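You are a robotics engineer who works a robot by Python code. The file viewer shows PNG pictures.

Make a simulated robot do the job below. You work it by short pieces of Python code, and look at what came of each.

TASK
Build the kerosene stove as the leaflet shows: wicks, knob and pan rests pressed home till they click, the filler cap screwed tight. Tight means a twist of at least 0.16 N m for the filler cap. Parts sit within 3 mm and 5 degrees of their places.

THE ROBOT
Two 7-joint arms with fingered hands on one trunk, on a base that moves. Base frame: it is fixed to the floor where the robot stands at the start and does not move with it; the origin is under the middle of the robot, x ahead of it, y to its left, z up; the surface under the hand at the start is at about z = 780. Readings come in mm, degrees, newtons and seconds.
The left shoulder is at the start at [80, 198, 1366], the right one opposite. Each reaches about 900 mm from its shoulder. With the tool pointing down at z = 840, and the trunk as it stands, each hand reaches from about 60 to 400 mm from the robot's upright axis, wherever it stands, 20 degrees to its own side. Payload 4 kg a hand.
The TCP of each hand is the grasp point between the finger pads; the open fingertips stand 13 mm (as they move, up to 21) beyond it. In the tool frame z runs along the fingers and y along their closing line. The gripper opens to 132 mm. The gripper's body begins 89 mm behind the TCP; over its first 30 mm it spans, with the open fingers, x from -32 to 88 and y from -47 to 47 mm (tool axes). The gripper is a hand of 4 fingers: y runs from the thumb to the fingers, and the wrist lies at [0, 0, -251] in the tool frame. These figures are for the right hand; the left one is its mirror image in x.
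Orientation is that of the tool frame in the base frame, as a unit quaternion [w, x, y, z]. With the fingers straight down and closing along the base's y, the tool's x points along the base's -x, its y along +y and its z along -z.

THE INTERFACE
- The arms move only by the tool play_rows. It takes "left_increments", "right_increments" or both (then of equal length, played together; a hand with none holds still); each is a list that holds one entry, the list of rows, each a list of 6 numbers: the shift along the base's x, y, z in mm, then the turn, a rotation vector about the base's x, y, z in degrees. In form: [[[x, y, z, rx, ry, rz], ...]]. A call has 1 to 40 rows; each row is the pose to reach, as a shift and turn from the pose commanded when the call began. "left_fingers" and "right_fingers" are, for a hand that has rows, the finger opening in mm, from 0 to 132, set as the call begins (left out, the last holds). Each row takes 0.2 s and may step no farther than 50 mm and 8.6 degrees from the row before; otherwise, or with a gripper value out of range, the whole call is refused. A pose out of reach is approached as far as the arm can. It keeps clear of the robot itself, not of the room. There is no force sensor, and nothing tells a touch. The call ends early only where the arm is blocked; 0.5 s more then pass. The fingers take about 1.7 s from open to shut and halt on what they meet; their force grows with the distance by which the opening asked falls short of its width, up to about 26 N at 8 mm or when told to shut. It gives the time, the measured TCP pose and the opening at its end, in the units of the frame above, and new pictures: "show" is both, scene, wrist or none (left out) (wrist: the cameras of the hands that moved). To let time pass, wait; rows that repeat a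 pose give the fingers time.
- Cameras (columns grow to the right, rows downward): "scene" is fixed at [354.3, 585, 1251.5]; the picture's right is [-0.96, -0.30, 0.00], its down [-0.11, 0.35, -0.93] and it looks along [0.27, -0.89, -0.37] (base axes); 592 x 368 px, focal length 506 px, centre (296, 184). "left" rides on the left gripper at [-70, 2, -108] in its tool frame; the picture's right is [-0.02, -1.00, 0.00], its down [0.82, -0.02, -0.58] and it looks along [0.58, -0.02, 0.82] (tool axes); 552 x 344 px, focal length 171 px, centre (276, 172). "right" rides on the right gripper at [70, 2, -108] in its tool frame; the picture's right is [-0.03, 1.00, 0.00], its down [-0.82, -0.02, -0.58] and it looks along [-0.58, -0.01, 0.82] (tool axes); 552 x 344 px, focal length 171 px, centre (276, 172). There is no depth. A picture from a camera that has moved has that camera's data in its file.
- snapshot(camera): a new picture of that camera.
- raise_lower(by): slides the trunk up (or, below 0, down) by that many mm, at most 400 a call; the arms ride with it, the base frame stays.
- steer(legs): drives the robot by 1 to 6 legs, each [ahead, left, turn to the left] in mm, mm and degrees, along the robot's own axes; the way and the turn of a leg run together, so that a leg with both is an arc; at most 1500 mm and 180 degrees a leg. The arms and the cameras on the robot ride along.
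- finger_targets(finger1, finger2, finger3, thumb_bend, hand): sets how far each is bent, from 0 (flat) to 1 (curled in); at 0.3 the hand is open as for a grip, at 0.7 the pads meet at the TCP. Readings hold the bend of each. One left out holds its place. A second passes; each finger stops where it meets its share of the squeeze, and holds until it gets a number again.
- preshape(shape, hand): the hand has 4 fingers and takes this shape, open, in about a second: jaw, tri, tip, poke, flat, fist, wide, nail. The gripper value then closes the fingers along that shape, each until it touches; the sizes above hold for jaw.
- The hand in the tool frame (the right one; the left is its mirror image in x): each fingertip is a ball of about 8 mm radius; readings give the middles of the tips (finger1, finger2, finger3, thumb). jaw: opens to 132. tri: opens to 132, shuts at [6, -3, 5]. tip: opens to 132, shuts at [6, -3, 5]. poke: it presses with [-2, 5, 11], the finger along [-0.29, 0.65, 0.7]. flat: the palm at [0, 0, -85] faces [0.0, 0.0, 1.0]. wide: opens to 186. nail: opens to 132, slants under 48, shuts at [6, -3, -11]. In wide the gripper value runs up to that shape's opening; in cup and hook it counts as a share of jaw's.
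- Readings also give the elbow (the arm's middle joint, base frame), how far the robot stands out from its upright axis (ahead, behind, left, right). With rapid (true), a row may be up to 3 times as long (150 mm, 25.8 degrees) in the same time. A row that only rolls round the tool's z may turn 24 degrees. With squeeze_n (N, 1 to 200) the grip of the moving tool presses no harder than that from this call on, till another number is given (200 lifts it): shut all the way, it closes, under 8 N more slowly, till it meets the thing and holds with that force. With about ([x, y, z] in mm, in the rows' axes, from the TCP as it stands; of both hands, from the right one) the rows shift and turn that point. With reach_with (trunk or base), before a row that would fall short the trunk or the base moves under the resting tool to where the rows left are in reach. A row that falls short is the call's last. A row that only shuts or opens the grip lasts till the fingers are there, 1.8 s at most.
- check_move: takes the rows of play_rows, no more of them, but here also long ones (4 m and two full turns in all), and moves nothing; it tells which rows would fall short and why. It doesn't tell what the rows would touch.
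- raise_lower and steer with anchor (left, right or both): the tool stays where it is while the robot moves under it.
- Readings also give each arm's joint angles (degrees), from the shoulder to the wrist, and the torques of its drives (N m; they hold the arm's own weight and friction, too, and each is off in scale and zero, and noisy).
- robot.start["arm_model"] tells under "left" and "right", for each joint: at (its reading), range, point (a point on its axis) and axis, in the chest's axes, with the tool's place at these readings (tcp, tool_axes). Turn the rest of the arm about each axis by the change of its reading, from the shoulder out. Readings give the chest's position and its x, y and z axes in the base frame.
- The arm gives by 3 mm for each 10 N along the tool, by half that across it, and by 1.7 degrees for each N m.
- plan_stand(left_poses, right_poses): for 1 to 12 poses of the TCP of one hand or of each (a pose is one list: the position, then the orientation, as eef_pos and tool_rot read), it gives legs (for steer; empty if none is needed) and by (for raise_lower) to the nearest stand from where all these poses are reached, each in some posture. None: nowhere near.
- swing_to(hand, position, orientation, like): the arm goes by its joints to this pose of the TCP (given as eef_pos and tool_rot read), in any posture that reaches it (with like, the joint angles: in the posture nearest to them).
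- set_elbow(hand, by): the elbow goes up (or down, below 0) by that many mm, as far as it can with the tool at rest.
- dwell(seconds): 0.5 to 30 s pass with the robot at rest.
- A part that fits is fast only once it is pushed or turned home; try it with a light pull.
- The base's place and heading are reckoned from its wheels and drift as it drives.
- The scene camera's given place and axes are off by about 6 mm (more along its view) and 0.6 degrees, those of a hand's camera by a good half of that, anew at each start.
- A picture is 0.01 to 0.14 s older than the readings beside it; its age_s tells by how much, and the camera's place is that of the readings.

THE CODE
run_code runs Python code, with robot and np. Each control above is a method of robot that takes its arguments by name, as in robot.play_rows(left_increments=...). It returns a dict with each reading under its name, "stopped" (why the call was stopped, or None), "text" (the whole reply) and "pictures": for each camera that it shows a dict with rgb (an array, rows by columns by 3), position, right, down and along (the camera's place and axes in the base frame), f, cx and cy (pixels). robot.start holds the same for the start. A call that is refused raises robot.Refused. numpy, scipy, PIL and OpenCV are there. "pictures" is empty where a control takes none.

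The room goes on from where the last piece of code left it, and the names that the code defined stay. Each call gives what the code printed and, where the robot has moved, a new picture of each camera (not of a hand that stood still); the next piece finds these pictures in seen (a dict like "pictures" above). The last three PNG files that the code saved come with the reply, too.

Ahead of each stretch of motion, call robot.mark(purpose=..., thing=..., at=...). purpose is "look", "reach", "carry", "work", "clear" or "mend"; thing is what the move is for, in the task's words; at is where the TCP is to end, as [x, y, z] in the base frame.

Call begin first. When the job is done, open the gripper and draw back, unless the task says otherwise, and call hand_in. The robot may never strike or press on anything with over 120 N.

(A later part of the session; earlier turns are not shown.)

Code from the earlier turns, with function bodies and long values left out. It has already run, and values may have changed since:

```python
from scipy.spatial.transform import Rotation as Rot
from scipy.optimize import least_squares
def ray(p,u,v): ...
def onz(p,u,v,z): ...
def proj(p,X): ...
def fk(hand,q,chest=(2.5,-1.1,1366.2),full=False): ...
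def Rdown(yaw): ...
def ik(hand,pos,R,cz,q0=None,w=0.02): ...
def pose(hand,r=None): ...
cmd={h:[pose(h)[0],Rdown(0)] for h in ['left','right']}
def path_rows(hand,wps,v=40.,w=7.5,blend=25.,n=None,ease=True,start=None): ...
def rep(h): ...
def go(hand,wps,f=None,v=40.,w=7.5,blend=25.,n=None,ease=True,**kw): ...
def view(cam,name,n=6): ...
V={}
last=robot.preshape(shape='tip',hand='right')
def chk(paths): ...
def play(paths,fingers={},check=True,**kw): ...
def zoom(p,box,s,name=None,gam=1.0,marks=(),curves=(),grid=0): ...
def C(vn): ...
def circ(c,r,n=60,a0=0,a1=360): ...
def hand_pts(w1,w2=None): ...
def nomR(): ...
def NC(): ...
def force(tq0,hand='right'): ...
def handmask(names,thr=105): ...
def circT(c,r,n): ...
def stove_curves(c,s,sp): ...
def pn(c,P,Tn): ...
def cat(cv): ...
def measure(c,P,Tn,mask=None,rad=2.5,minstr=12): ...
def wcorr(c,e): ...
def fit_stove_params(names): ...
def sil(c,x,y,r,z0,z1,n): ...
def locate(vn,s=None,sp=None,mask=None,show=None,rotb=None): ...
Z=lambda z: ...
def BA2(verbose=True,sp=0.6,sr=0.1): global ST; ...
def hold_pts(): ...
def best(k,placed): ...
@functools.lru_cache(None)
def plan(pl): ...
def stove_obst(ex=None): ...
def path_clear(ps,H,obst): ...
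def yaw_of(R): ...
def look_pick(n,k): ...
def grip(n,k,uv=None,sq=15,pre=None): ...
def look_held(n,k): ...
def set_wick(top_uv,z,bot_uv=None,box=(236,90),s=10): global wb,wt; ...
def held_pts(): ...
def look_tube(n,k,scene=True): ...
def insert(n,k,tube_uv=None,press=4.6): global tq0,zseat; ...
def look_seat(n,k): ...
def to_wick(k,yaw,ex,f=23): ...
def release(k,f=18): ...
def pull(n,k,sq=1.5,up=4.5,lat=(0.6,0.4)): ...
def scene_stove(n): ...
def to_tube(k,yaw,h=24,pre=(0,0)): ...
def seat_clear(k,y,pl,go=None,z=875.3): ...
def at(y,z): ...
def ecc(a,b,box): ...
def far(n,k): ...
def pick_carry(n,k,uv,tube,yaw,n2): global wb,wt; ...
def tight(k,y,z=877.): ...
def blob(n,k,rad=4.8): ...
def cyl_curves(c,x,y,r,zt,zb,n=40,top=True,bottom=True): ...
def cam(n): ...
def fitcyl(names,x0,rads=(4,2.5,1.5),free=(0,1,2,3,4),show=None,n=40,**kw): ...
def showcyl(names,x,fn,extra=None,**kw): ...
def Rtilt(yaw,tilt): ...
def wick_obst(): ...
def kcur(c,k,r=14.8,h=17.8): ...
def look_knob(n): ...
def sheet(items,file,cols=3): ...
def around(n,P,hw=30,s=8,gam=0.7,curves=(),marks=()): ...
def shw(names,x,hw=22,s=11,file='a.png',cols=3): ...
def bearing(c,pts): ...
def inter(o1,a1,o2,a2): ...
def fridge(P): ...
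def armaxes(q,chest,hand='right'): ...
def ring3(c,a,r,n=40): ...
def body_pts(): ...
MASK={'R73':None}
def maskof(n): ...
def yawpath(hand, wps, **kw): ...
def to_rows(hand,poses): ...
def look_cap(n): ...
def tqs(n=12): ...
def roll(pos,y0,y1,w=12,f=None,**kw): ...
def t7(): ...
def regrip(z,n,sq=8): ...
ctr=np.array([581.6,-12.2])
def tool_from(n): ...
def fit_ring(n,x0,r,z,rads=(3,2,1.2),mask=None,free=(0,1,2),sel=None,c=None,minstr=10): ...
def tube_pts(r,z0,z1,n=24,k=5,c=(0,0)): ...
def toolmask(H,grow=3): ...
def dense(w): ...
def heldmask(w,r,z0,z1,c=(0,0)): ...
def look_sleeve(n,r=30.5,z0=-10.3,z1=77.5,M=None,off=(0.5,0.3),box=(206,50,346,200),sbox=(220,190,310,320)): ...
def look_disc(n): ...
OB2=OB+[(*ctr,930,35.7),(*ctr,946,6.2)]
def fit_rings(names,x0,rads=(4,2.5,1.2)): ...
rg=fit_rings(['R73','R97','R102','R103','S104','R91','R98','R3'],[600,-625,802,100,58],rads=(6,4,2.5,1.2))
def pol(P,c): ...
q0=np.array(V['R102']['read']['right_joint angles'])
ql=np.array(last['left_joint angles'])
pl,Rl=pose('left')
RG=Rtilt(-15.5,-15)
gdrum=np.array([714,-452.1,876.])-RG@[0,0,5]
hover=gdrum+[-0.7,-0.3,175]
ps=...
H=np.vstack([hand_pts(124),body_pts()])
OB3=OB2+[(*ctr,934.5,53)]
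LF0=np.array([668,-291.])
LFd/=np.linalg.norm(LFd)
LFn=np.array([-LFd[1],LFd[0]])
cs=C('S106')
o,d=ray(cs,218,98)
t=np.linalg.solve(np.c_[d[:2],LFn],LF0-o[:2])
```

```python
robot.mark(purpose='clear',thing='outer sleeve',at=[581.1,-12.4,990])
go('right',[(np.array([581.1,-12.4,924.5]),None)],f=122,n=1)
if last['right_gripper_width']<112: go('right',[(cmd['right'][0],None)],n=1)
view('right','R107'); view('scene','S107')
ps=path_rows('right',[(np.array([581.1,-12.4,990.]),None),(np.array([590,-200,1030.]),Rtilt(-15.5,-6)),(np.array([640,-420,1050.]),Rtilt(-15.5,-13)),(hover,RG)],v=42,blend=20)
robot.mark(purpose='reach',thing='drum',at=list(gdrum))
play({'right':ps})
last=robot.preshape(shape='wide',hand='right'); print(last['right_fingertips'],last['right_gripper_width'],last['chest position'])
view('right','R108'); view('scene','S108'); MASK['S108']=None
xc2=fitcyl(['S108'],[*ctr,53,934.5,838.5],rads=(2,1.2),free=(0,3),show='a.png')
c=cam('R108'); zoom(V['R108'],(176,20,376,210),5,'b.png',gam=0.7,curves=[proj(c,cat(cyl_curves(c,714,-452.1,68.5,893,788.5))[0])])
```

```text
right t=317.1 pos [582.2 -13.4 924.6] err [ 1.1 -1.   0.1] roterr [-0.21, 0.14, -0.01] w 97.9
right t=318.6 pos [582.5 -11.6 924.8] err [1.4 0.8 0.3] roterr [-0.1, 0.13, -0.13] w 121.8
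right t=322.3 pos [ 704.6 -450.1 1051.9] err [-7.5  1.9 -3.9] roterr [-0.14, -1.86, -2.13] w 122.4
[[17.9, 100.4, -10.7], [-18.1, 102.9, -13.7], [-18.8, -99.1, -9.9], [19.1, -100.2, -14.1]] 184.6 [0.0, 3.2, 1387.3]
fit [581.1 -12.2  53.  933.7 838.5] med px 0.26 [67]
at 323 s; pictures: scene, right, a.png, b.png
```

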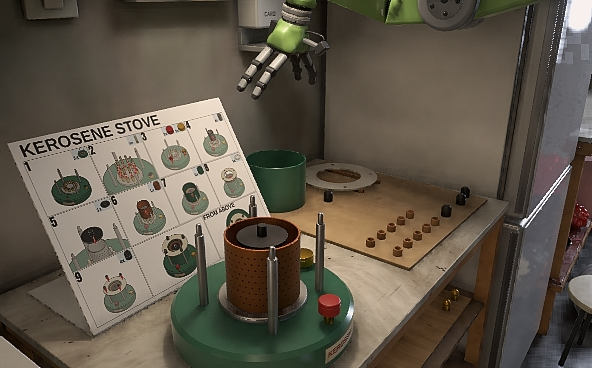

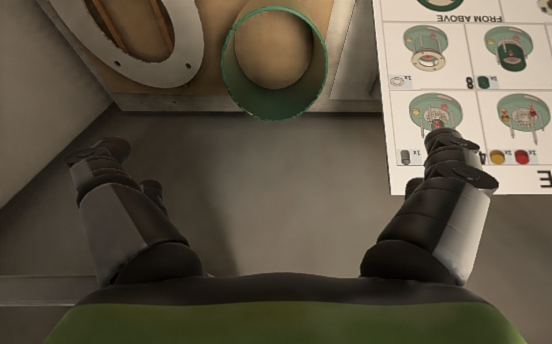

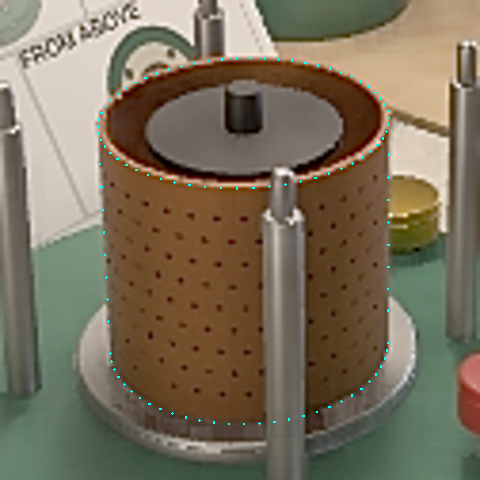

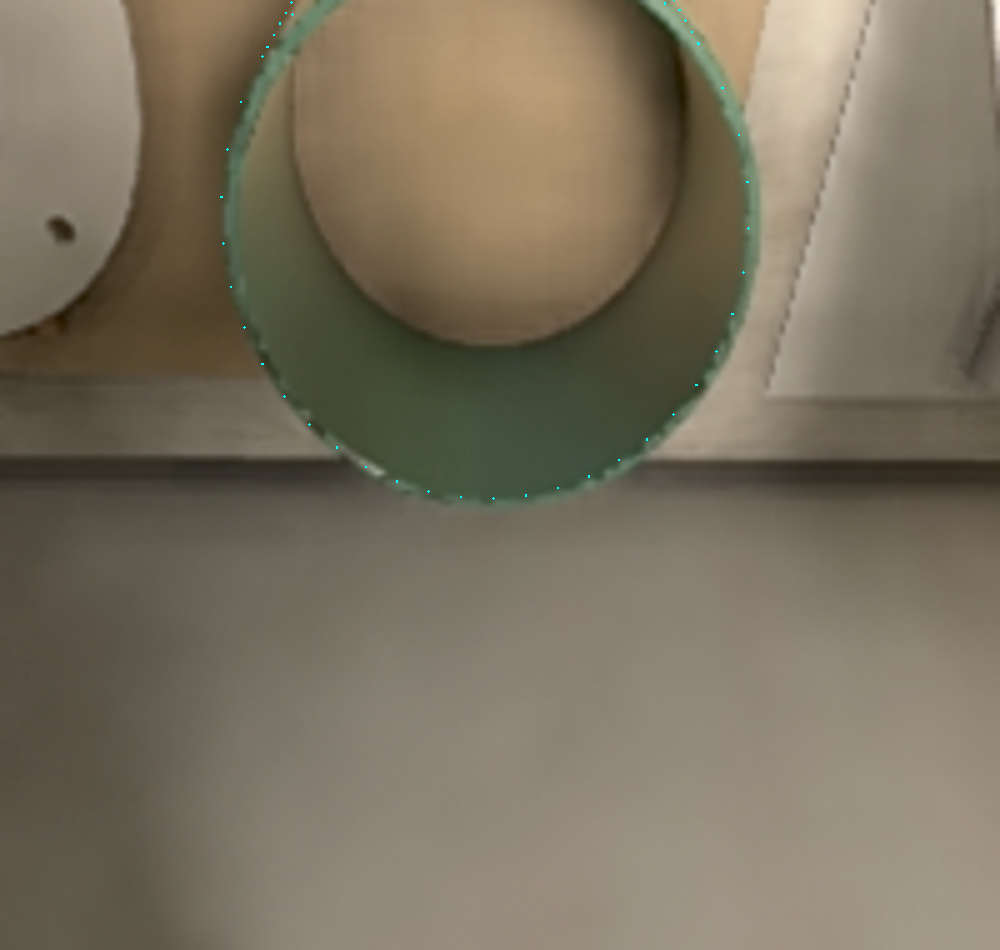

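```python
print(last['text'])
p,R=pose('right'); print(p,p-cmd['right'][0],Rot.from_matrix(R@cmd['right'][1].T).as_rotvec(degrees=True))
zoom(V['S108'],(200,0,360,110),7,'a.png',gam=0.7)
zoom(V['S106'],(200,0,360,110),7,'b.png',gam=0.7)
zoom(V['R108'],(0,144,552,344),2.4,'c.png',gam=0.6)
```

```text
time: 323.2
left_eef_pos: [279.1, 529.7, 858.4]
left_tool_rot: [0.0, -0.707, 0.708, -0.001]
left_gripper_width: 131.7
left_shape: jaw
left_bend: [0.3, 0.3, 0.3, 0.3]
left_fingertips: [[-18.3, 73.9, 5.3], [17.9, 73.8, 6.0], [17.2, -74.3, 4.2], [-17.9, -74.1, 4.5]]
left_joint angles: [58.9, -4.0, 24.3, 83.3, 133.0, 130.1, -106.0]
left_joint torques: [0.15, 9.99, 9.17, 7.04, 0.07, 0.07, 0.05]
left_elbow: [123.0, 266.2, 1070.7]
right_eef_pos: [706.2, -446.7, 1049.0]
right_tool_rot: [0.146, 0.154, 0.977, -0.019]
right_gripper_width: 184.6
right_shape: wide
right_bend: [0.05, 0.02, 0.06, 0.0]
right_fingertips: [[17.9, 100.4, -10.7], [-18.1, 102.9, -13.7], [-18.8, -99.1, -9.9], [19.1, -100.2, -14.1]]
right_joint angles: [22.7, 54.4, 5.6, 46.4, 146.9, 109.0, 50.5]
right_joint torques: [4.87, 24.61, 30.47, 10.42, -1.53, -7.45, -1.35]
right_elbow: [358.7, -313.4, 1236.1]
trunk travel left (down, up): [-796.0, 44.0]
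robot x, y, heading: [0.4, 1.2, 0.2]
stands out: [762.0, 275.0, 625.0, 560.0]
chest position: [0.0, 3.2, 1387.3]
chest axes: [[1.0, 0.0006, 0.0004], [-0.0006, 1.0, -0.0026], [-0.0004, 0.0026, 1.0]]
[ 706.2 -446.7 1049. ] [-5.9  5.4 -6.8] [-0.1 -2.  -2.4]
at 323 s; pictures: a.png, b.png, c.png
```

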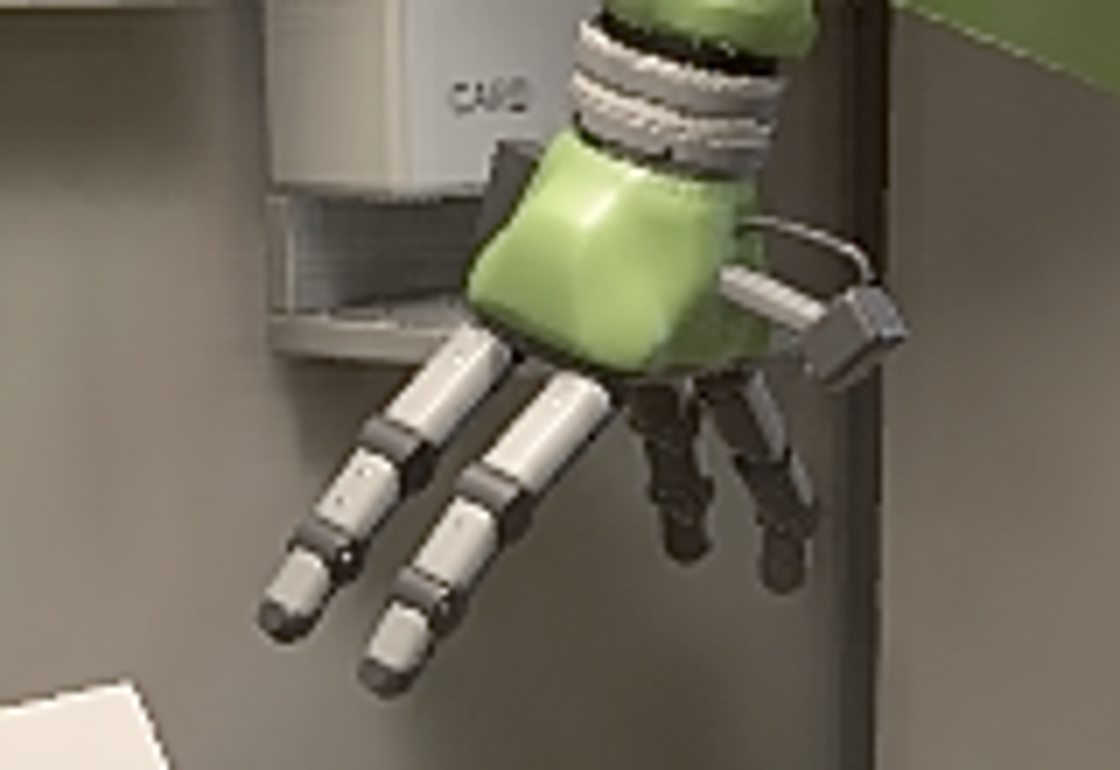

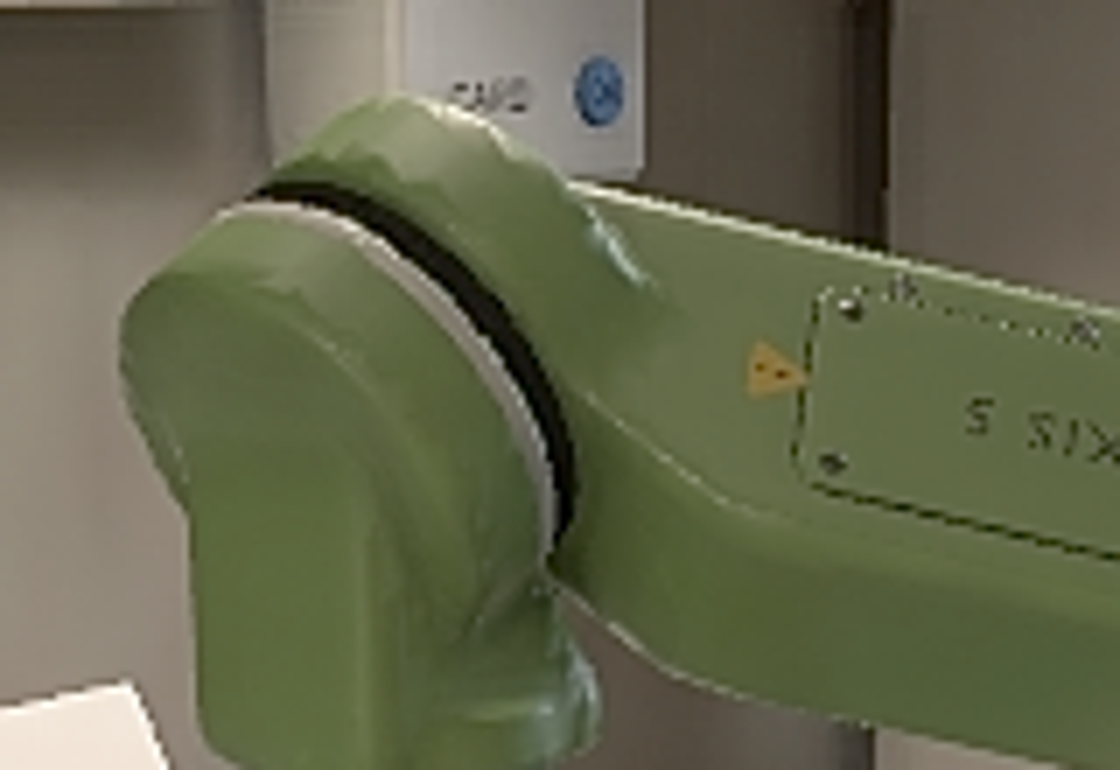

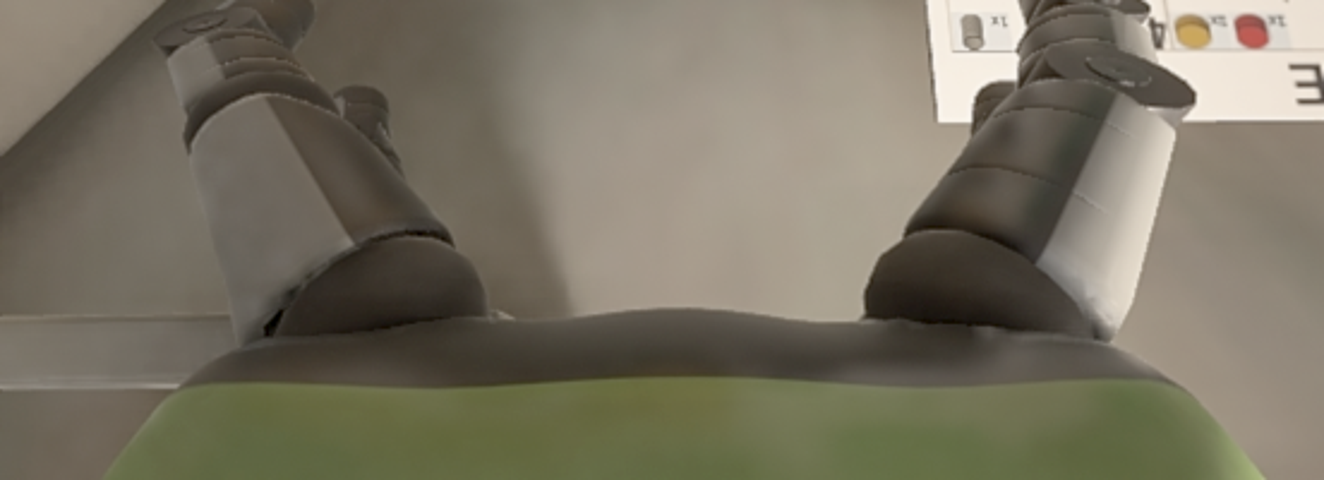

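```python
tq_hit=np.array(last['right_joint torques']); p_hit,R_hit=pose('right'); q_hit=np.array(last['right_joint angles'])
back=cmd['right'][0]+np.array([-0.94,0.34,0])*32
robot.mark(purpose='mend',thing='drum',at=list(back))
go('right',[(back,None)],f=168,v=14)
print(last['right_joint torques'],last['robot x, y, heading'],last['chest position'],last['chest axes'],last['right_fingertips'])
view('right','R109'); view('scene','S109')
zoom(V['S109'],(200,0,360,110),7,'a.png',gam=0.7)
zoom(V['S97'],(200,0,360,110),7,'b.png',gam=0.7)
```

```text
right t=324.5 pos [ 683.5 -442.6 1055.8] err [ 1.5 -1.4 -0. ] roterr [0.03, -0.07, 0.21] w 168.8
[-0.17, 14.35, 16.92, 5.19, -0.2, -0.45, -0.04] [0.3, 1.1, 0.2] [2.9, -0.2, 1387.0] [[1.0, 0.0, -0.0022], [0.0, 1.0, -0.0004], [0.0022, 0.0004, 1.0]] [[18.3, 92.3, -6.7], [-17.9, 91.4, -6.5], [-18.0, -91.7, -7.4], [19.3, -91.9, -7.7]]
at 324 s; pictures: scene, right, a.png, b.png
```

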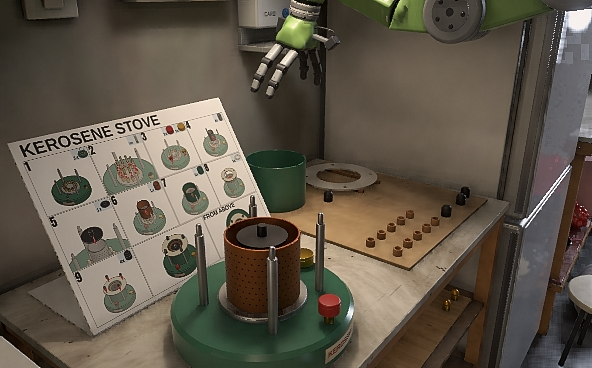

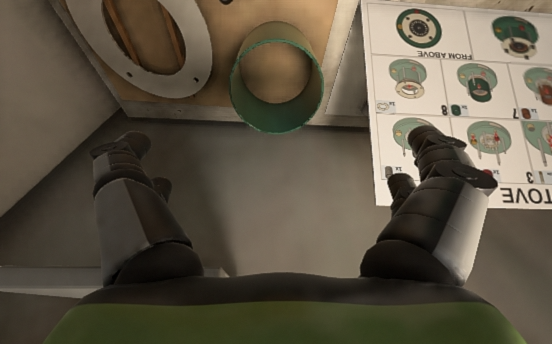

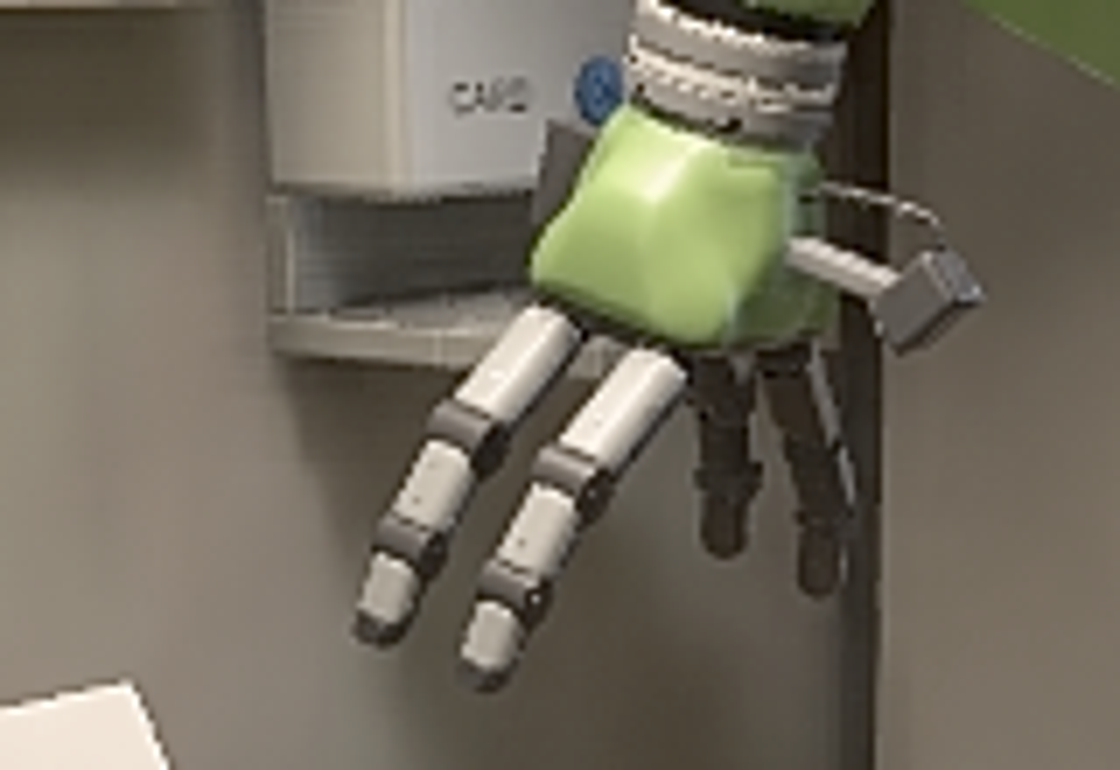

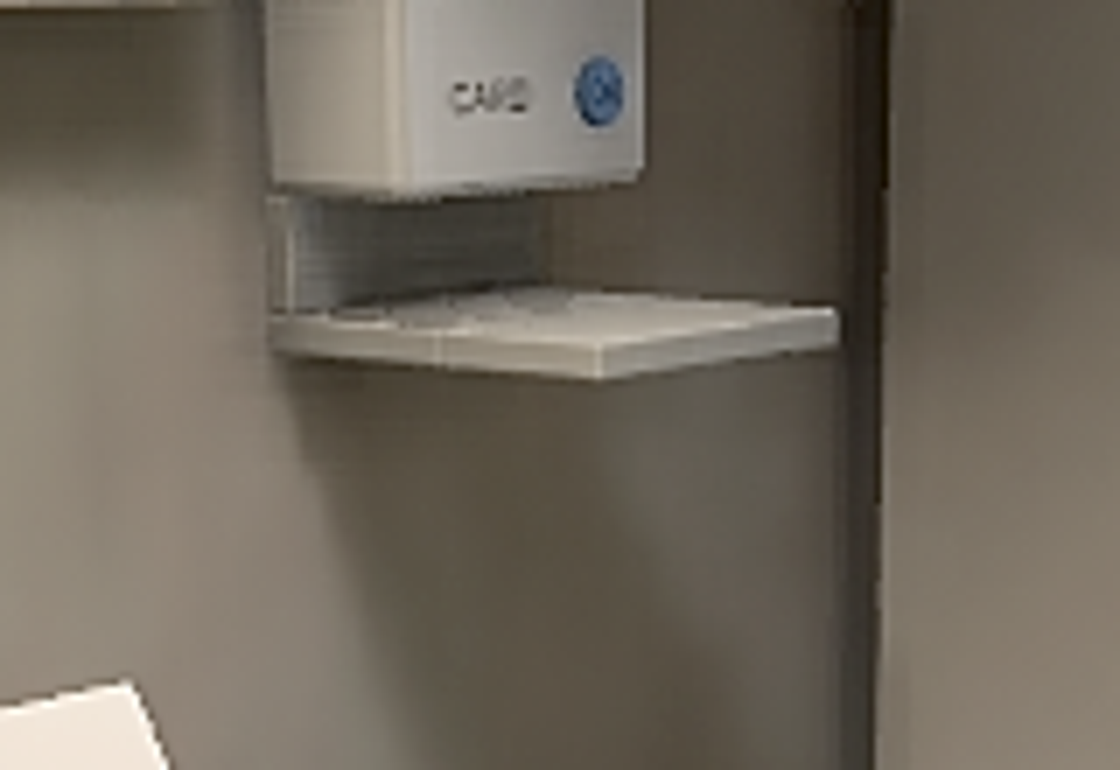

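```python
print([(n,V[n]['read']['robot x, y, heading']) for n in ['R0','R60','R90','R102','R107','R108','R109']])
cs=C('S97'); c=cam('R109')
zoom(V['R109'],(150,240,270,310),9,'a.png',gam=0.6)
o1,d1=ray(cs,200+600/7,378/7); o2,d2=ray(c,224,268)
A_=np.c_[d1,-d2]; t=np.linalg.lstsq(A_,o2-o1,rcond=None)[0]; SH=(o1+d1*t[0]+o2+d2*t[1])/2; print(SH,np.linalg.norm(o1+d1*t[0]-o2-d2*t[1]))
zt=SH[2]+11
for nm,uv in [('back-left',(272,313)),('front-left',(600,345)),('front-right',(838,308)),('back-right',(550,285))]: print(nm,onz(cs,200+uv[0]/7,uv[1]/7,zt))
Pj,Aj=armaxes(q_hit,np.array([0,3.2,1387.3])); dt=tq_hit-np.array(last['right_joint torques'])
for zc in (-95,-105,-115):
    Pc=p_hit+R_hit@[-35,-28,zc]; J=np.array([np.cross(Aj[i],(Pc-Pj[i])/1000) for i in range(7)]); F,res,_,_=np.linalg.lstsq(-J,dt,rcond=None); print(Pc,F,np.linalg.norm(F),res)
```

```text
[('R0', [0.3, 1.1, 0.2]), ('R60', [0.3, 1.1, 0.2]), ('R90', [0.3, 1.1, 0.2]), ('R102', [0.3, 1.1, 0.2]), ('R107', [0.3, 1.1, 0.2]), ('R108', [0.4, 1.2, 0.2]), ('R109', [0.3, 1.1, 0.2])]
[ 698.9 -481.6 1121.8] 1.4148533108408532
back-left [ 831.7 -538.  1132.8]
front-left [ 697.6 -477.7 1132.8]
front-right [ 657.5 -612.8 1132.8]
back-right [ 777.  -662.7 1132.8]
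[ 702.9 -475.9 1149.9] [-30.   21.9  -7.3] 37.8870882061951 [36.5]
[ 700.1 -475.1 1159.4] [-29.8  21.9  -8. ] 37.848806868625545 [38.]
[ 697.3 -474.2 1169. ] [-29.2  21.7  -8.9] 37.456814173755845 [39.8]
at 324 s; pictures: a.png
```

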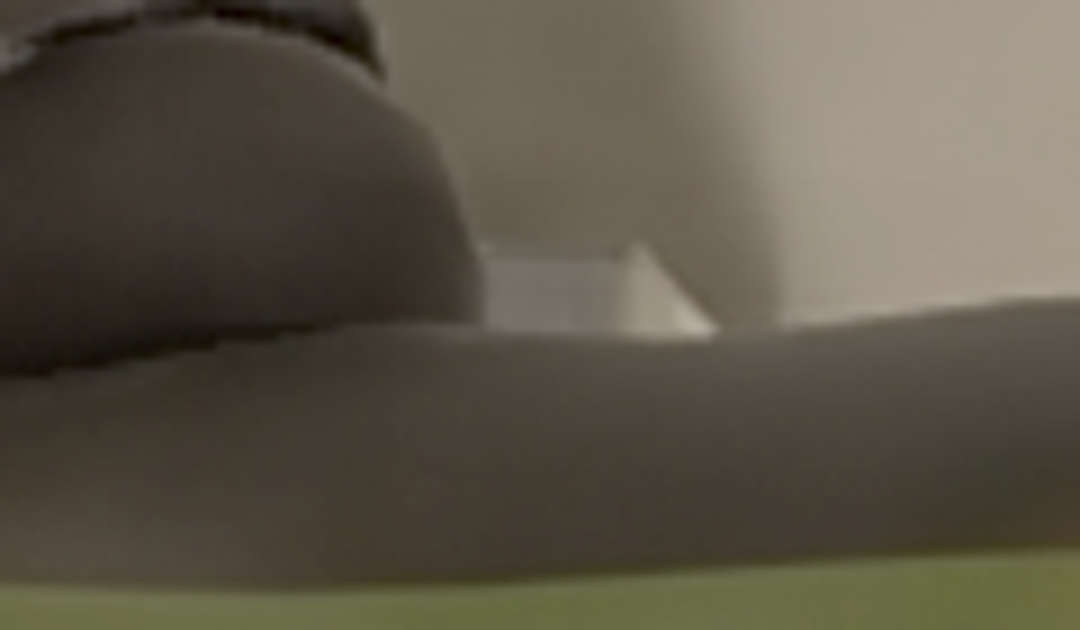

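```python
def upper_pts():
    out=[[x,y,z,0] for x in (-58,-45) for y in (-25,0,25) for z in (-100,-120,-140)]
    out+=[[0,0,z,36] for z in np.linspace(-140,-220,6)]+[[0,0,-251,54]]
    out+=[[x,y,z,0] for x in (-36,36) for y in (-50,-25,0,25,50) for z in (-82,-100,-120)]
    return np.array(out,float)
SHa=np.array([698,-478.]); SHu=np.array([-0.337,-0.941]); SHv=np.array([0.941,-0.337])
def shelf_clear(tcp,R,H):
    W=H[:,:3]@R.T+tcp; u=(W[:,:2]-SHa)@SHu; v=(W[:,:2]-SHa)@SHv
    du=np.maximum(np.maximum(-u,u-150),0)
    d1=np.sqrt(du**2+np.maximum(-v,0)**2+np.maximum(np.maximum(1120-W[:,2],W[:,2]-1135),0)**2)
    d2=np.sqrt(du**2+np.maximum(55-v,0)**2+np.maximum(1135-W[:,2],0)**2)
    return (np.minimum(d1,d2)-H[:,3]).min()
def room_clear(ps,H):
    out=[]
    for p,R in ps:
        W=H[:,:3]@R.T+p
        # leaflet: leaning plane between its two ends
        a=(W[:,:2]-LF0)@LFd; b=(W[:,:2]-LF0)@LFn; h=W[:,2]-781
        e=np.array([-136.,267.5]); L=np.linalg.norm(e); e/=L; s=b*e[0]+h*e[1]; nn=b*e[1]-h*e[0]
        dl=np.sqrt(np.maximum(np.maximum(-a,a-415),0)**2+np.maximum(np.maximum(-s,s-L),0)**2+nn**2)-H[:,3]
        out.append([shelf_clear(p,R,H),(fridge(W)-H[:,3]).min(),dl.min()])
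    return np.round(np.min(out,0),1)
def wide_pts(w):
    h=w/2+8; zt=np.interp(w,[120,132,168,186],[5,5,-7,-13]); K=np.array([[h,zt,8],[h-7,zt-24,10],[0.72*h,zt-52,12],[26,-85,12]]); F=np.vstack([a+(b-a)*np.linspace(0,1,8)[:,None] for a,b in zip(K[:-1],K[1:])])
    return np.vstack([np.c_[np.full(len(F),x),s*F[:,0],F[:,1],F[:,2]] for x in (18,-18) for s in (1,-1)])
HU=np.vstack([body_pts(),upper_pts()])
print('at the touch',shelf_clear(p_hit,R_hit,np.vstack([HU,wide_pts(186)])),'now',room_clear([cmd['right']],np.vstack([HU,wide_pts(168)])))
robot.mark(purpose='reach',thing='drum',at=list(gdrum))
last=robot.raise_lower(by=-135,anchor='both')
print(last['text']); rep('right'); rep('left')
```

```text
at the touch -8.511455997200795 now [  8.6 267.4  69.4]
time: 327.6
left_eef_pos: [279.3, 527.7, 859.8]
left_tool_rot: [0.0, -0.707, 0.707, 0.001]
left_gripper_width: 131.7
left_shape: jaw
left_bend: [0.3, 0.3, 0.3, 0.3]
left_fingertips: [[-18.3, 73.9, 5.3], [17.9, 73.8, 6.0], [17.2, -74.3, 4.2], [-17.9, -74.1, 4.5]]
left_joint angles: [59.1, -4.1, 28.5, 88.8, 119.2, 149.0, -120.1]
left_joint torques: [0.59, 10.42, 9.07, 6.62, 0.14, -0.01, 0.03]
left_elbow: [127.6, 274.1, 1023.2]
right_eef_pos: [684.2, -441.3, 1056.8]
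right_tool_rot: [0.129, 0.132, 0.983, -0.017]
right_gripper_width: 168.8
right_shape: wide
right_bend: [0.13, 0.13, 0.13, 0.03]
right_fingertips: [[18.3, 92.3, -6.7], [-17.9, 91.4, -6.5], [-18.0, -91.7, -7.4], [19.3, -91.9, -7.7]]
right_joint angles: [23.0, 51.8, 12.4, 54.5, 134.7, 130.6, 35.9]
right_joint torques: [0.02, 14.41, 17.04, 4.96, -0.07, -0.49, 0.0]
right_elbow: [353.0, -314.1, 1185.8]
right hand out of reach, approached as far as the arm can: row 1
trunk travel left (down, up): [-740.0, 100.0]
robot x, y, heading: [0.3, 1.1, 0.2]
stands out: [735.0, 275.0, 623.0, 547.0]
chest position: [3.3, 0.1, 1330.2]
chest axes: [[1.0, 0.0, -0.0024], [0.0, 1.0, 0.0], [0.0024, 0.0, 1.0]]
right t=327.6 pos [ 684.2 -441.3 1056.8] err [ 2.2 -0.1  1. ] roterr [0.05, 0.04, 0.21] w 168.8
left t=327.6 pos [279.3 527.7 859.8] err [-1.3 -0.9  1.3] roterr [0.08, 0.08, 0.0] w 131.7
at 328 s; pictures: scene
```

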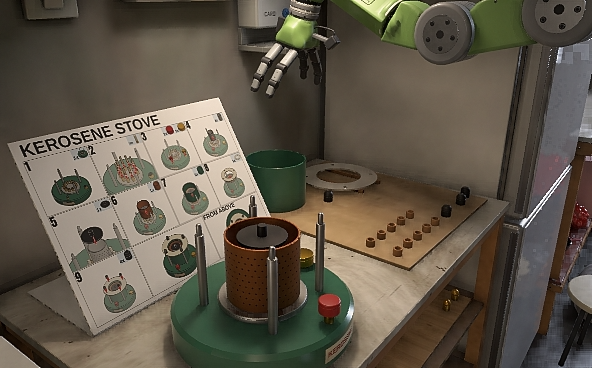

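```python
RG=Rtilt(-15.5,-22)
gdrum=np.array([714,-452.1,875.])-RG@[0,0,5]
hov=gdrum+[-1.2,0,42]
ps=path_rows('right',[(np.array([664,-434,1020.]),RG),(np.array([684,-442,955.]),RG),(hov+[-3,1,12],RG),(hov,RG)],v=34,blend=15)
HW=np.vstack([HU,wide_pts(168)])
OT=[(714,-452,893,68.5)]
print(len(ps),[room_clear([x],HW).tolist() for x in ps],path_clear(ps,HW,OT),room_clear([(gdrum,RG)],HW))
print(chk({'right':ps+[(gdrum,RG)]}))
```

```text
7 [[16.8, 267.6, 70.0], [24.0, 268.0, 70.5], [23.5, 267.8, 58.9], [25.8, 267.5, 45.2], [24.8, 267.3, 35.7], [38.4, 267.3, 37.2], [39.0, 267.4, 37.5]] 30.6 [ 38.4 267.8  40.4]
every row is in reach
right fingertips at the last pose, as now bent (base frame): [[719.0, -358.0, 880.0], [751.0, -367.0, 894.0], [702.0, -544.0, 894.0], [669.0, -535.0, 880.0]]
at 328 s; pictures: scene
```

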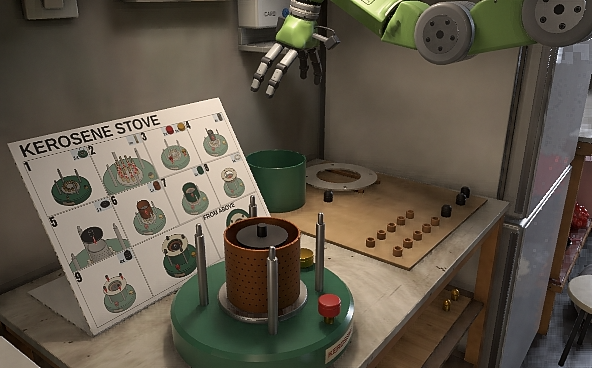

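```python
play({'right':ps},{'right':162})
view('right','R110'); view('scene','S110'); print(last['right_joint torques'],last['right_fingertips'],last['chest position'])
MASK['R110']=toolmask(np.repeat(wide_pts(162),1,0),5)
xo=fit_ring('R110',(714,-452.1),68.7,893,rads=(2,1.2),mask=MASK['R110'],free=(0,1,2)); xi=fit_ring('R110',(xo[0],xo[1]),66.2,893,rads=(1,1),mask=MASK['R110'])
c=cam('R110'); print(tool_from('R110')[0]-cmd['right'][0])
zoom(V['R110'],(156,10,396,230),4.4,'a.png',gam=0.7,curves=[proj(c,cat(cyl_curves(c,xo[0],xo[1],xo[2],893,788.5))[0]),(proj(c,circ([xi[0],xi[1],893],xi[2],60)),(255,255,0))])
```

```text
right t=329.9 pos [ 710.8 -454.6  921.5] err [-0.2 -3.  -0.1] roterr [-0.06, 0.02, 0.15] w 161.1
[-0.36, 13.93, 17.61, 5.67, -0.16, -0.56, 0.0] [[17.8, 89.0, -3.5], [-18.6, 87.9, -4.4], [-17.7, -88.0, -4.1], [18.7, -88.8, -5.0]] [3.4, 0.1, 1330.2]
ring R110 [ 713.7 -451.9   68.4  893. ] n 64 med 0.29
ring R110 [ 714.9 -451.4   67.   893. ] n 56 med 0.23
[-0.9 -0.5  0.9]
at 330 s; pictures: scene, right, a.png
```

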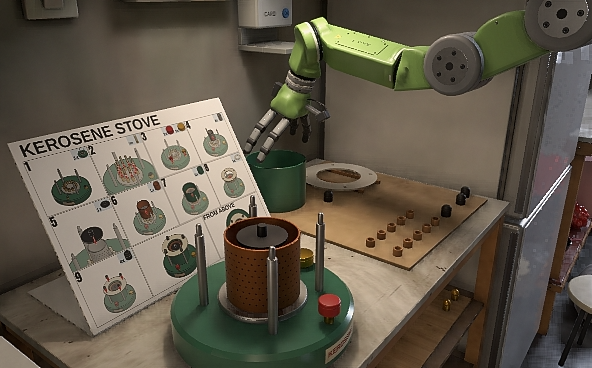

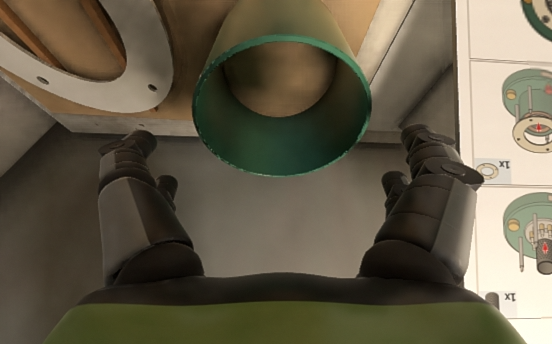

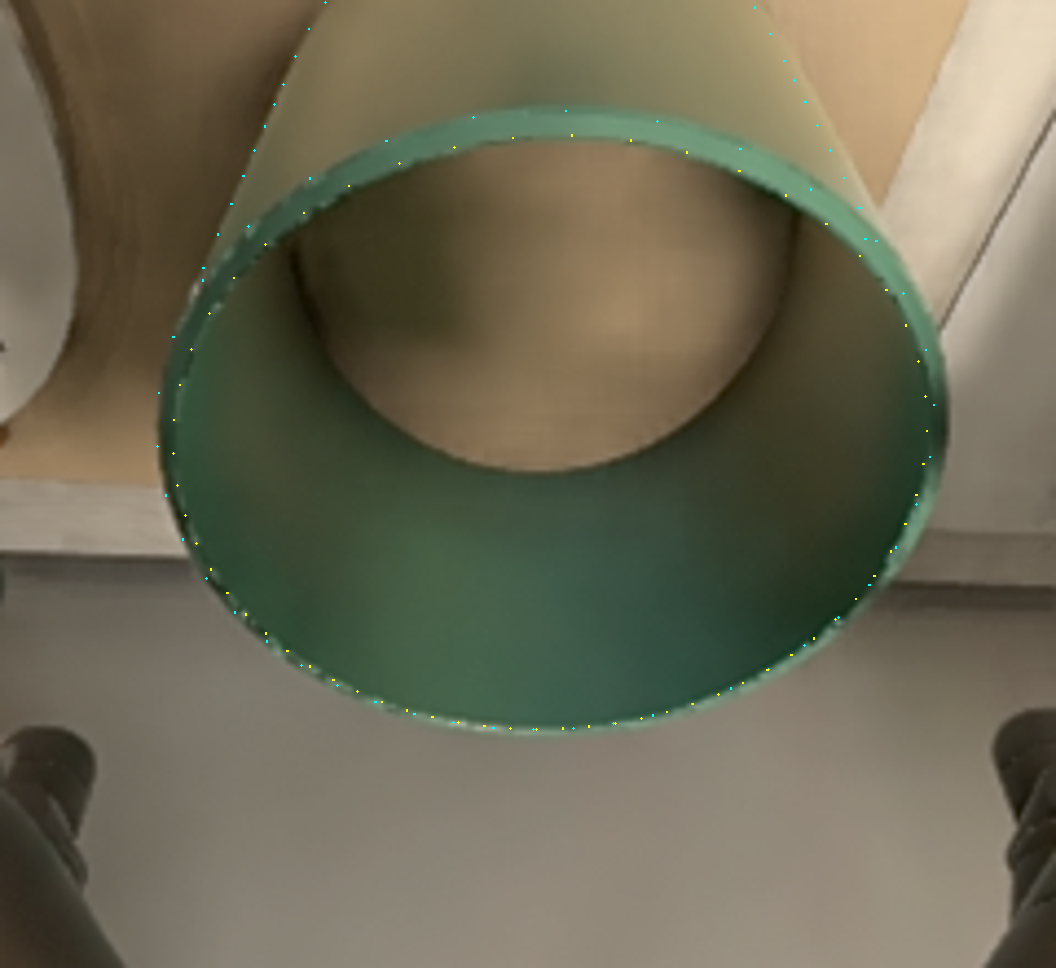

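```python
gdrum=np.array([714.6,-451.2,877.5])-RG@[0,0,3.5]+[0.5,0.8,-0.5]
go('right',[(gdrum,None)],v=18)
tqd=np.array(last['right_joint torques'])
go('right',[(gdrum,None)],f=0,n=1,squeeze_n=18)
print(last['right_fingertips'],last['right_bend'],force(tqd))
view('right','R111'); view('scene','S111'); MASK['R111']=toolmask(wide_pts(136),3)
xi=fit_ring('R111',(714.7,-451.2),67,893,rads=(2,1.2),mask=MASK['R111'],free=(0,1,3))
p,Rt=tool_from('R111'); dtop=Rt.T@(np.array([xi[0],xi[1],xi[3]])-p); print('rim centre in tool',dtop)
c=cam('R111')
zoom(V['R111'],(136,10,416,250),4,'a.png',gam=0.7,curves=[proj(c,cat(cyl_curves(c,xi[0],xi[1],69.7,xi[3],xi[3]-104.5))[0]),(proj(c,circ([xi[0],xi[1],xi[3]],67,60)),(255,255,0)),(proj(c,circ([xi[0],xi[1],xi[3]-104.5],67,60)),(255,0,255))])
zoom(V['S111'],(230,110,330,220),9,'b.png',gam=0.7)
```

```text
right t=331.0 pos [ 714.2 -452.2  881.7] err [ 0.4 -2.1  1.4] roterr [-0.04, 0.02, 0.04] w 161.1
right t=332.7 pos [ 714.3 -450.6  882.7] err [ 0.5 -0.6  2.5] roterr [-0.04, 0.02, 0.04] w 129.7
[[17.4, 72.2, 5.0], [-17.5, 72.7, 4.7], [-17.7, -74.6, 4.0], [18.8, -74.5, 4.5]] [0.31, 0.31, 0.29, 0.31] (array([ 0.6, -0.8,  1.2]), 1.727871052574022)
ring R111 [ 714.4 -451.3   67.   893. ] n 39 med 0.2
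rim centre in tool [-4.  -0.7 -9.7]
at 333 s; pictures: scene, right, a.png, b.png
```

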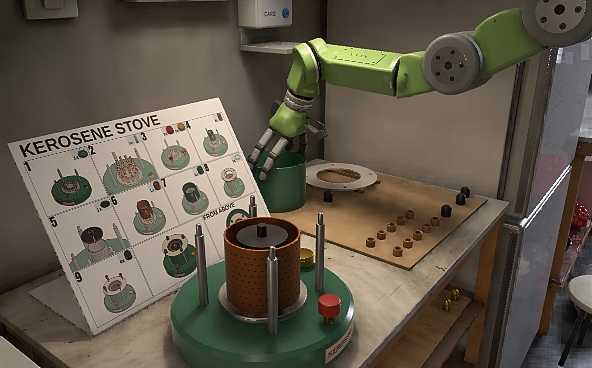

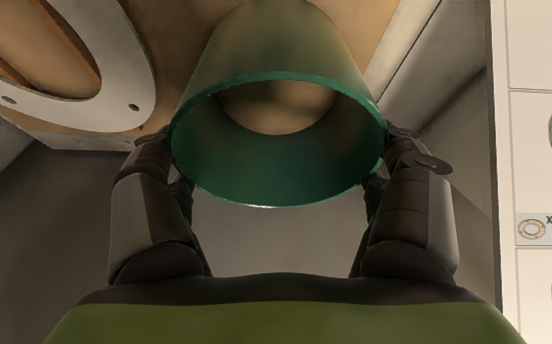

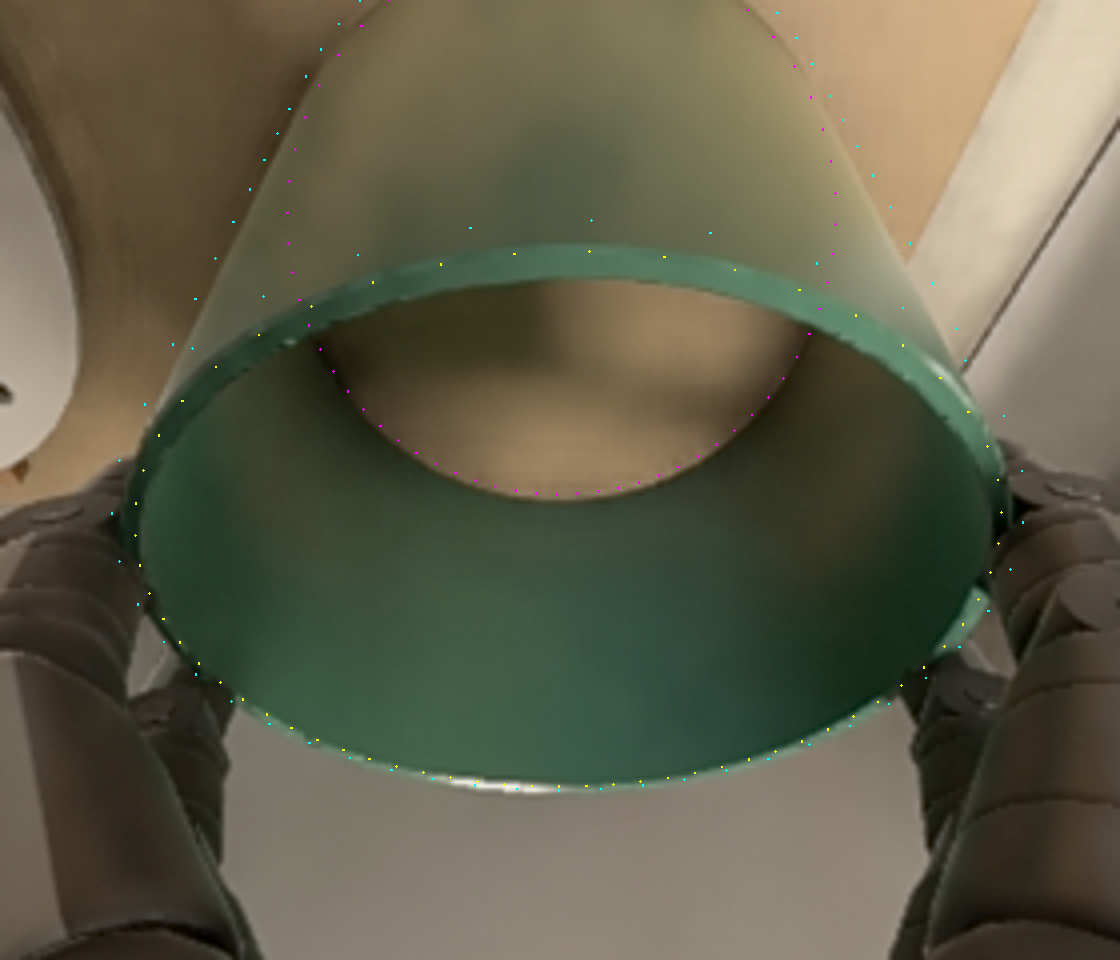

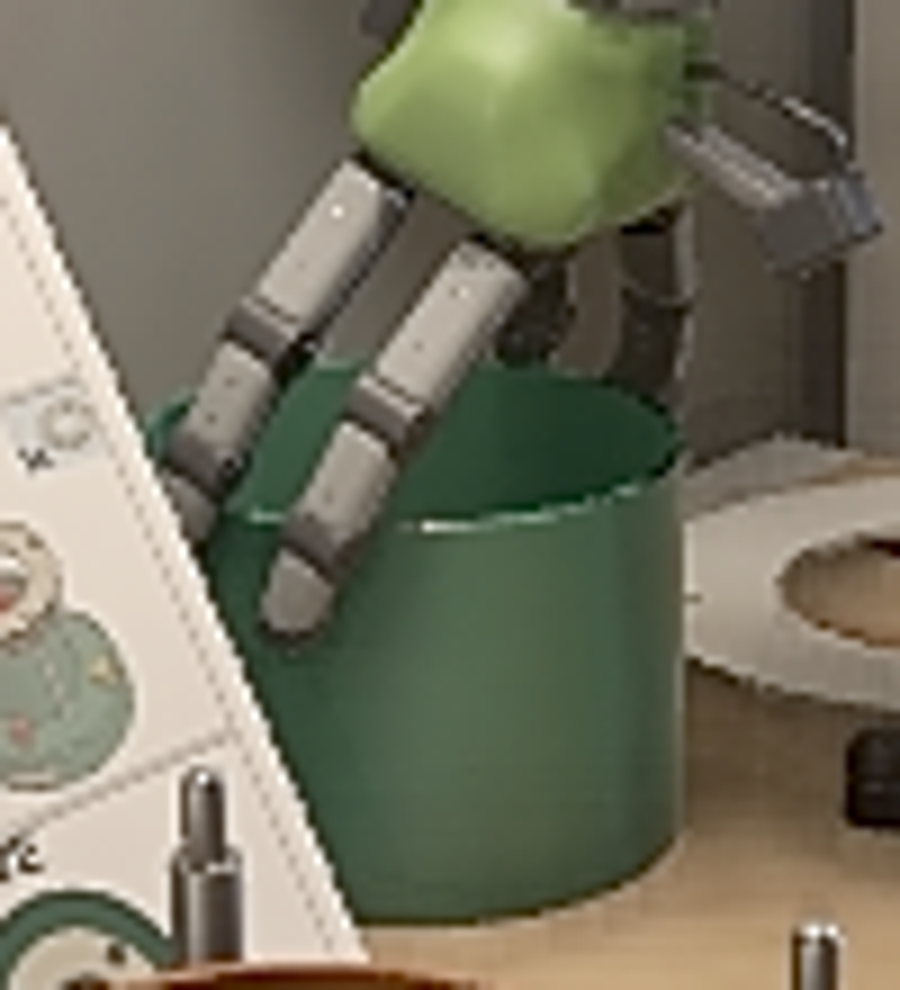

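```python
def inworld_tube(R,top,r,h,n=48,k=7):
    return np.vstack([np.c_[circ([0,0,-d],r,n)@R+top,np.zeros(n)] for d in np.linspace(0,h,k)])
HDm=np.vstack([HU,wide_pts(130),inworld_tube(RG,dtop,69.7,104.5)])
w1=gdrum+[-32,11,50]
ps=path_rows('right',[(gdrum+[-3,1,22],None),(w1,None)],v=16,blend=8)
print(room_clear(ps,HDm),path_clear(ps,HDm,[(589,-489,815,12)]))
robot.mark(purpose='carry',thing='drum',at=[579.5,-11.5,1058])
play({'right':ps})
view('right','R112'); view('scene','S112'); print(last['right_fingertips'],force(tqd))
d=np.abs(V['R112']['rgb'].astype(int)-V['R111']['rgb'].astype(int))
sheet([zoom(V[n],(136,0,416,240),3,None,gam=0.7,curves=[proj(NC(),circ([0,0,0],67,60)@RG+dtop)]) for n in ['R111','R112']],'a.png',2)
```

```text
[ 38.3 288.6  51.5] 32.2
right t=334.6 pos [ 683.2 -438.9  931.9] err [1.4 0.1 1.6] roterr [-0.04, 0.02, 0.04] w 129.5
[[17.4, 72.2, 5.0], [-17.5, 72.7, 4.7], [-17.7, -74.6, 4.0], [18.8, -74.5, 4.5]] (array([ 1. , -0.1, -1.5]), -0.8351564020454779)
at 335 s; pictures: scene, right, a.png
```

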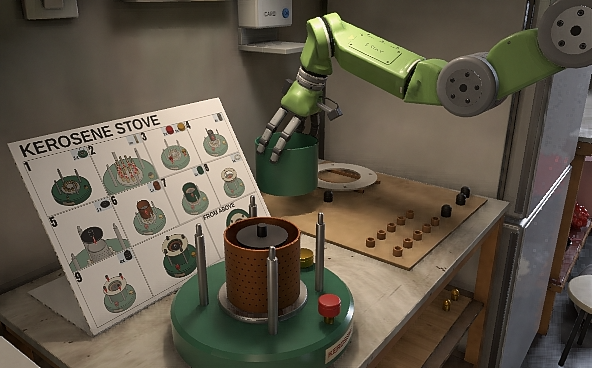

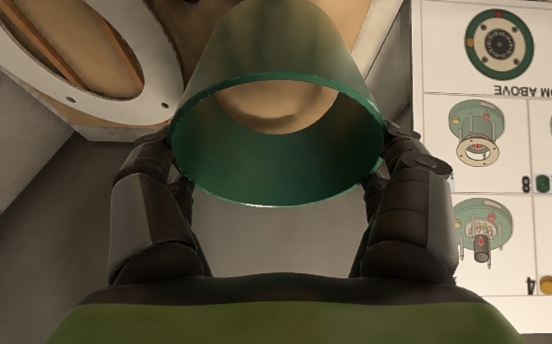

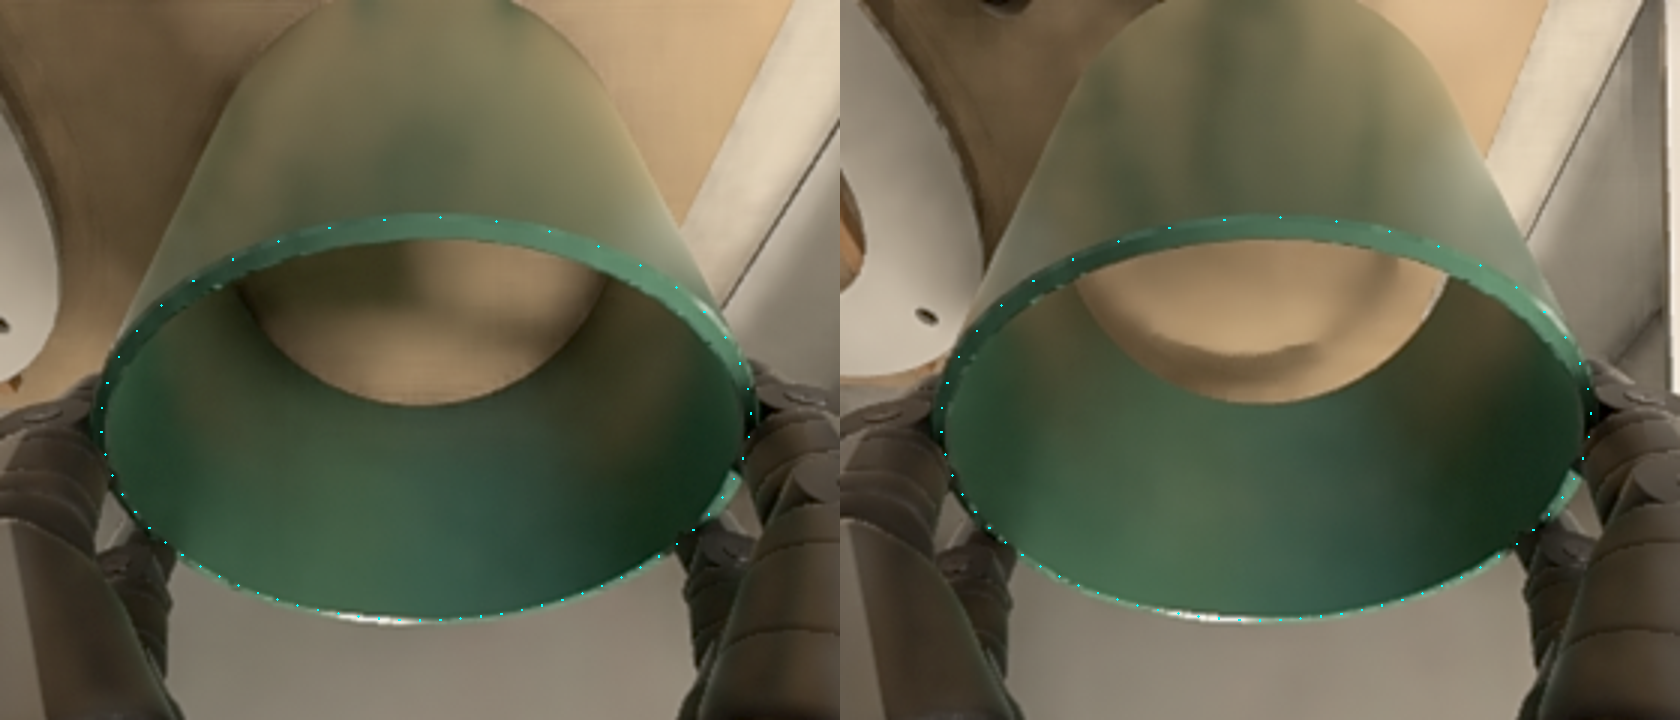

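```python
def drum_curves(c,x,ro,ri,h):
    # x: top centre (3), lean rx, ry (deg); world-aligned axes
    Rl=Rot.from_rotvec([x[3],x[4],0],degrees=True).as_matrix(); o=Rl.T@(c['position']-x[:3]); a0=np.arctan2(o[1],o[0])
    out=[]
    def arc(r,z,lo,hi,n):
        a=a0+np.radians(np.linspace(lo,hi,n)); return np.c_[r*np.cos(a),r*np.sin(a),np.full(n,z)],np.c_[-np.sin(a),np.cos(a),0*a]
    out+=[arc(ro,0,-75,75,30),arc(ri,0,-85,85,30),arc(ro,0,135,225,16),arc(ri,-h,125,235,24)]
    da=np.arccos(min(ro/np.hypot(o[0],o[1]),.99))
    for s in (1,-1):
        a=a0+s*da; z=np.linspace(-8,-h+8,12); out.append((np.c_[np.full(12,ro*np.cos(a)),np.full(12,ro*np.sin(a)),z],np.tile([0,0,1.],(12,1))))
    P,T=cat(out); return P@Rl.T+x[:3],T@Rl.T
def fit_drum(n,c,x0,ro=69.7,ri=67,h=104.5,rads=(3,2,1.2),freer=False):
    x=np.r_[x0,ro,ri,h]
    k=8 if freer else 5
    for rad in rads:
        m,nn,ok=measure(c,*drum_curves(c,x[:5],*x[5:]),None,rad,8)
        def f(d):
            y=x.copy(); y[:k]+=d
            r=((proj(c,drum_curves(c,y[:5],*y[5:])[0])-m)*nn).sum(1)[ok]/0.4
            return np.r_[r,(y[5]-ro)/0.3,(y[6]-ri)/0.5,(y[7]-h)/0.7]
        o=least_squares(f,np.zeros(k),loss='cauchy'); x[:k]+=o.x
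    with np.printoptions(precision=2): print('drum',x,ok.sum(),np.median(np.abs(o.fun))*.4)
    return x
p,Rt=tool_from('R112'); c=cam('R112')
x0=np.r_[p+Rt@dtop+[1.5,-0.4,-1.5],0,0]
xD=fit_drum('R112',c,x0,freer=True)
zoom(V['R112'],(136,0,416,240),4,'a.png',gam=0.7,curves=[proj(c,drum_curves(c,xD[:5],*xD[5:])[0])])
dtop=Rt.T@(xD[:3]-p); dax=Rt.T@Rot.from_rotvec([xD[3],xD[4],0],degrees=True).as_matrix()[:,2]; print(dtop,dax, RG@dax)
cs=C('S112'); zoom(V['S112'],(240,120,340,210),10,'b.png',gam=0.7,curves=[proj(cs,cat(cyl_curves(cs,xD[0],xD[1],xD[5],xD[2],xD[2]-xD[7]))[0])])
```

```text
drum [ 684.87 -441.44  939.52    0.19    0.65   69.75   68.99  103.92] 89 0.1973897329148928
[-5.8 -1.1 -6.9] [-0.4 -0.  -0.9] [ 0. -0.  1.]
at 335 s; pictures: a.png, b.png
```

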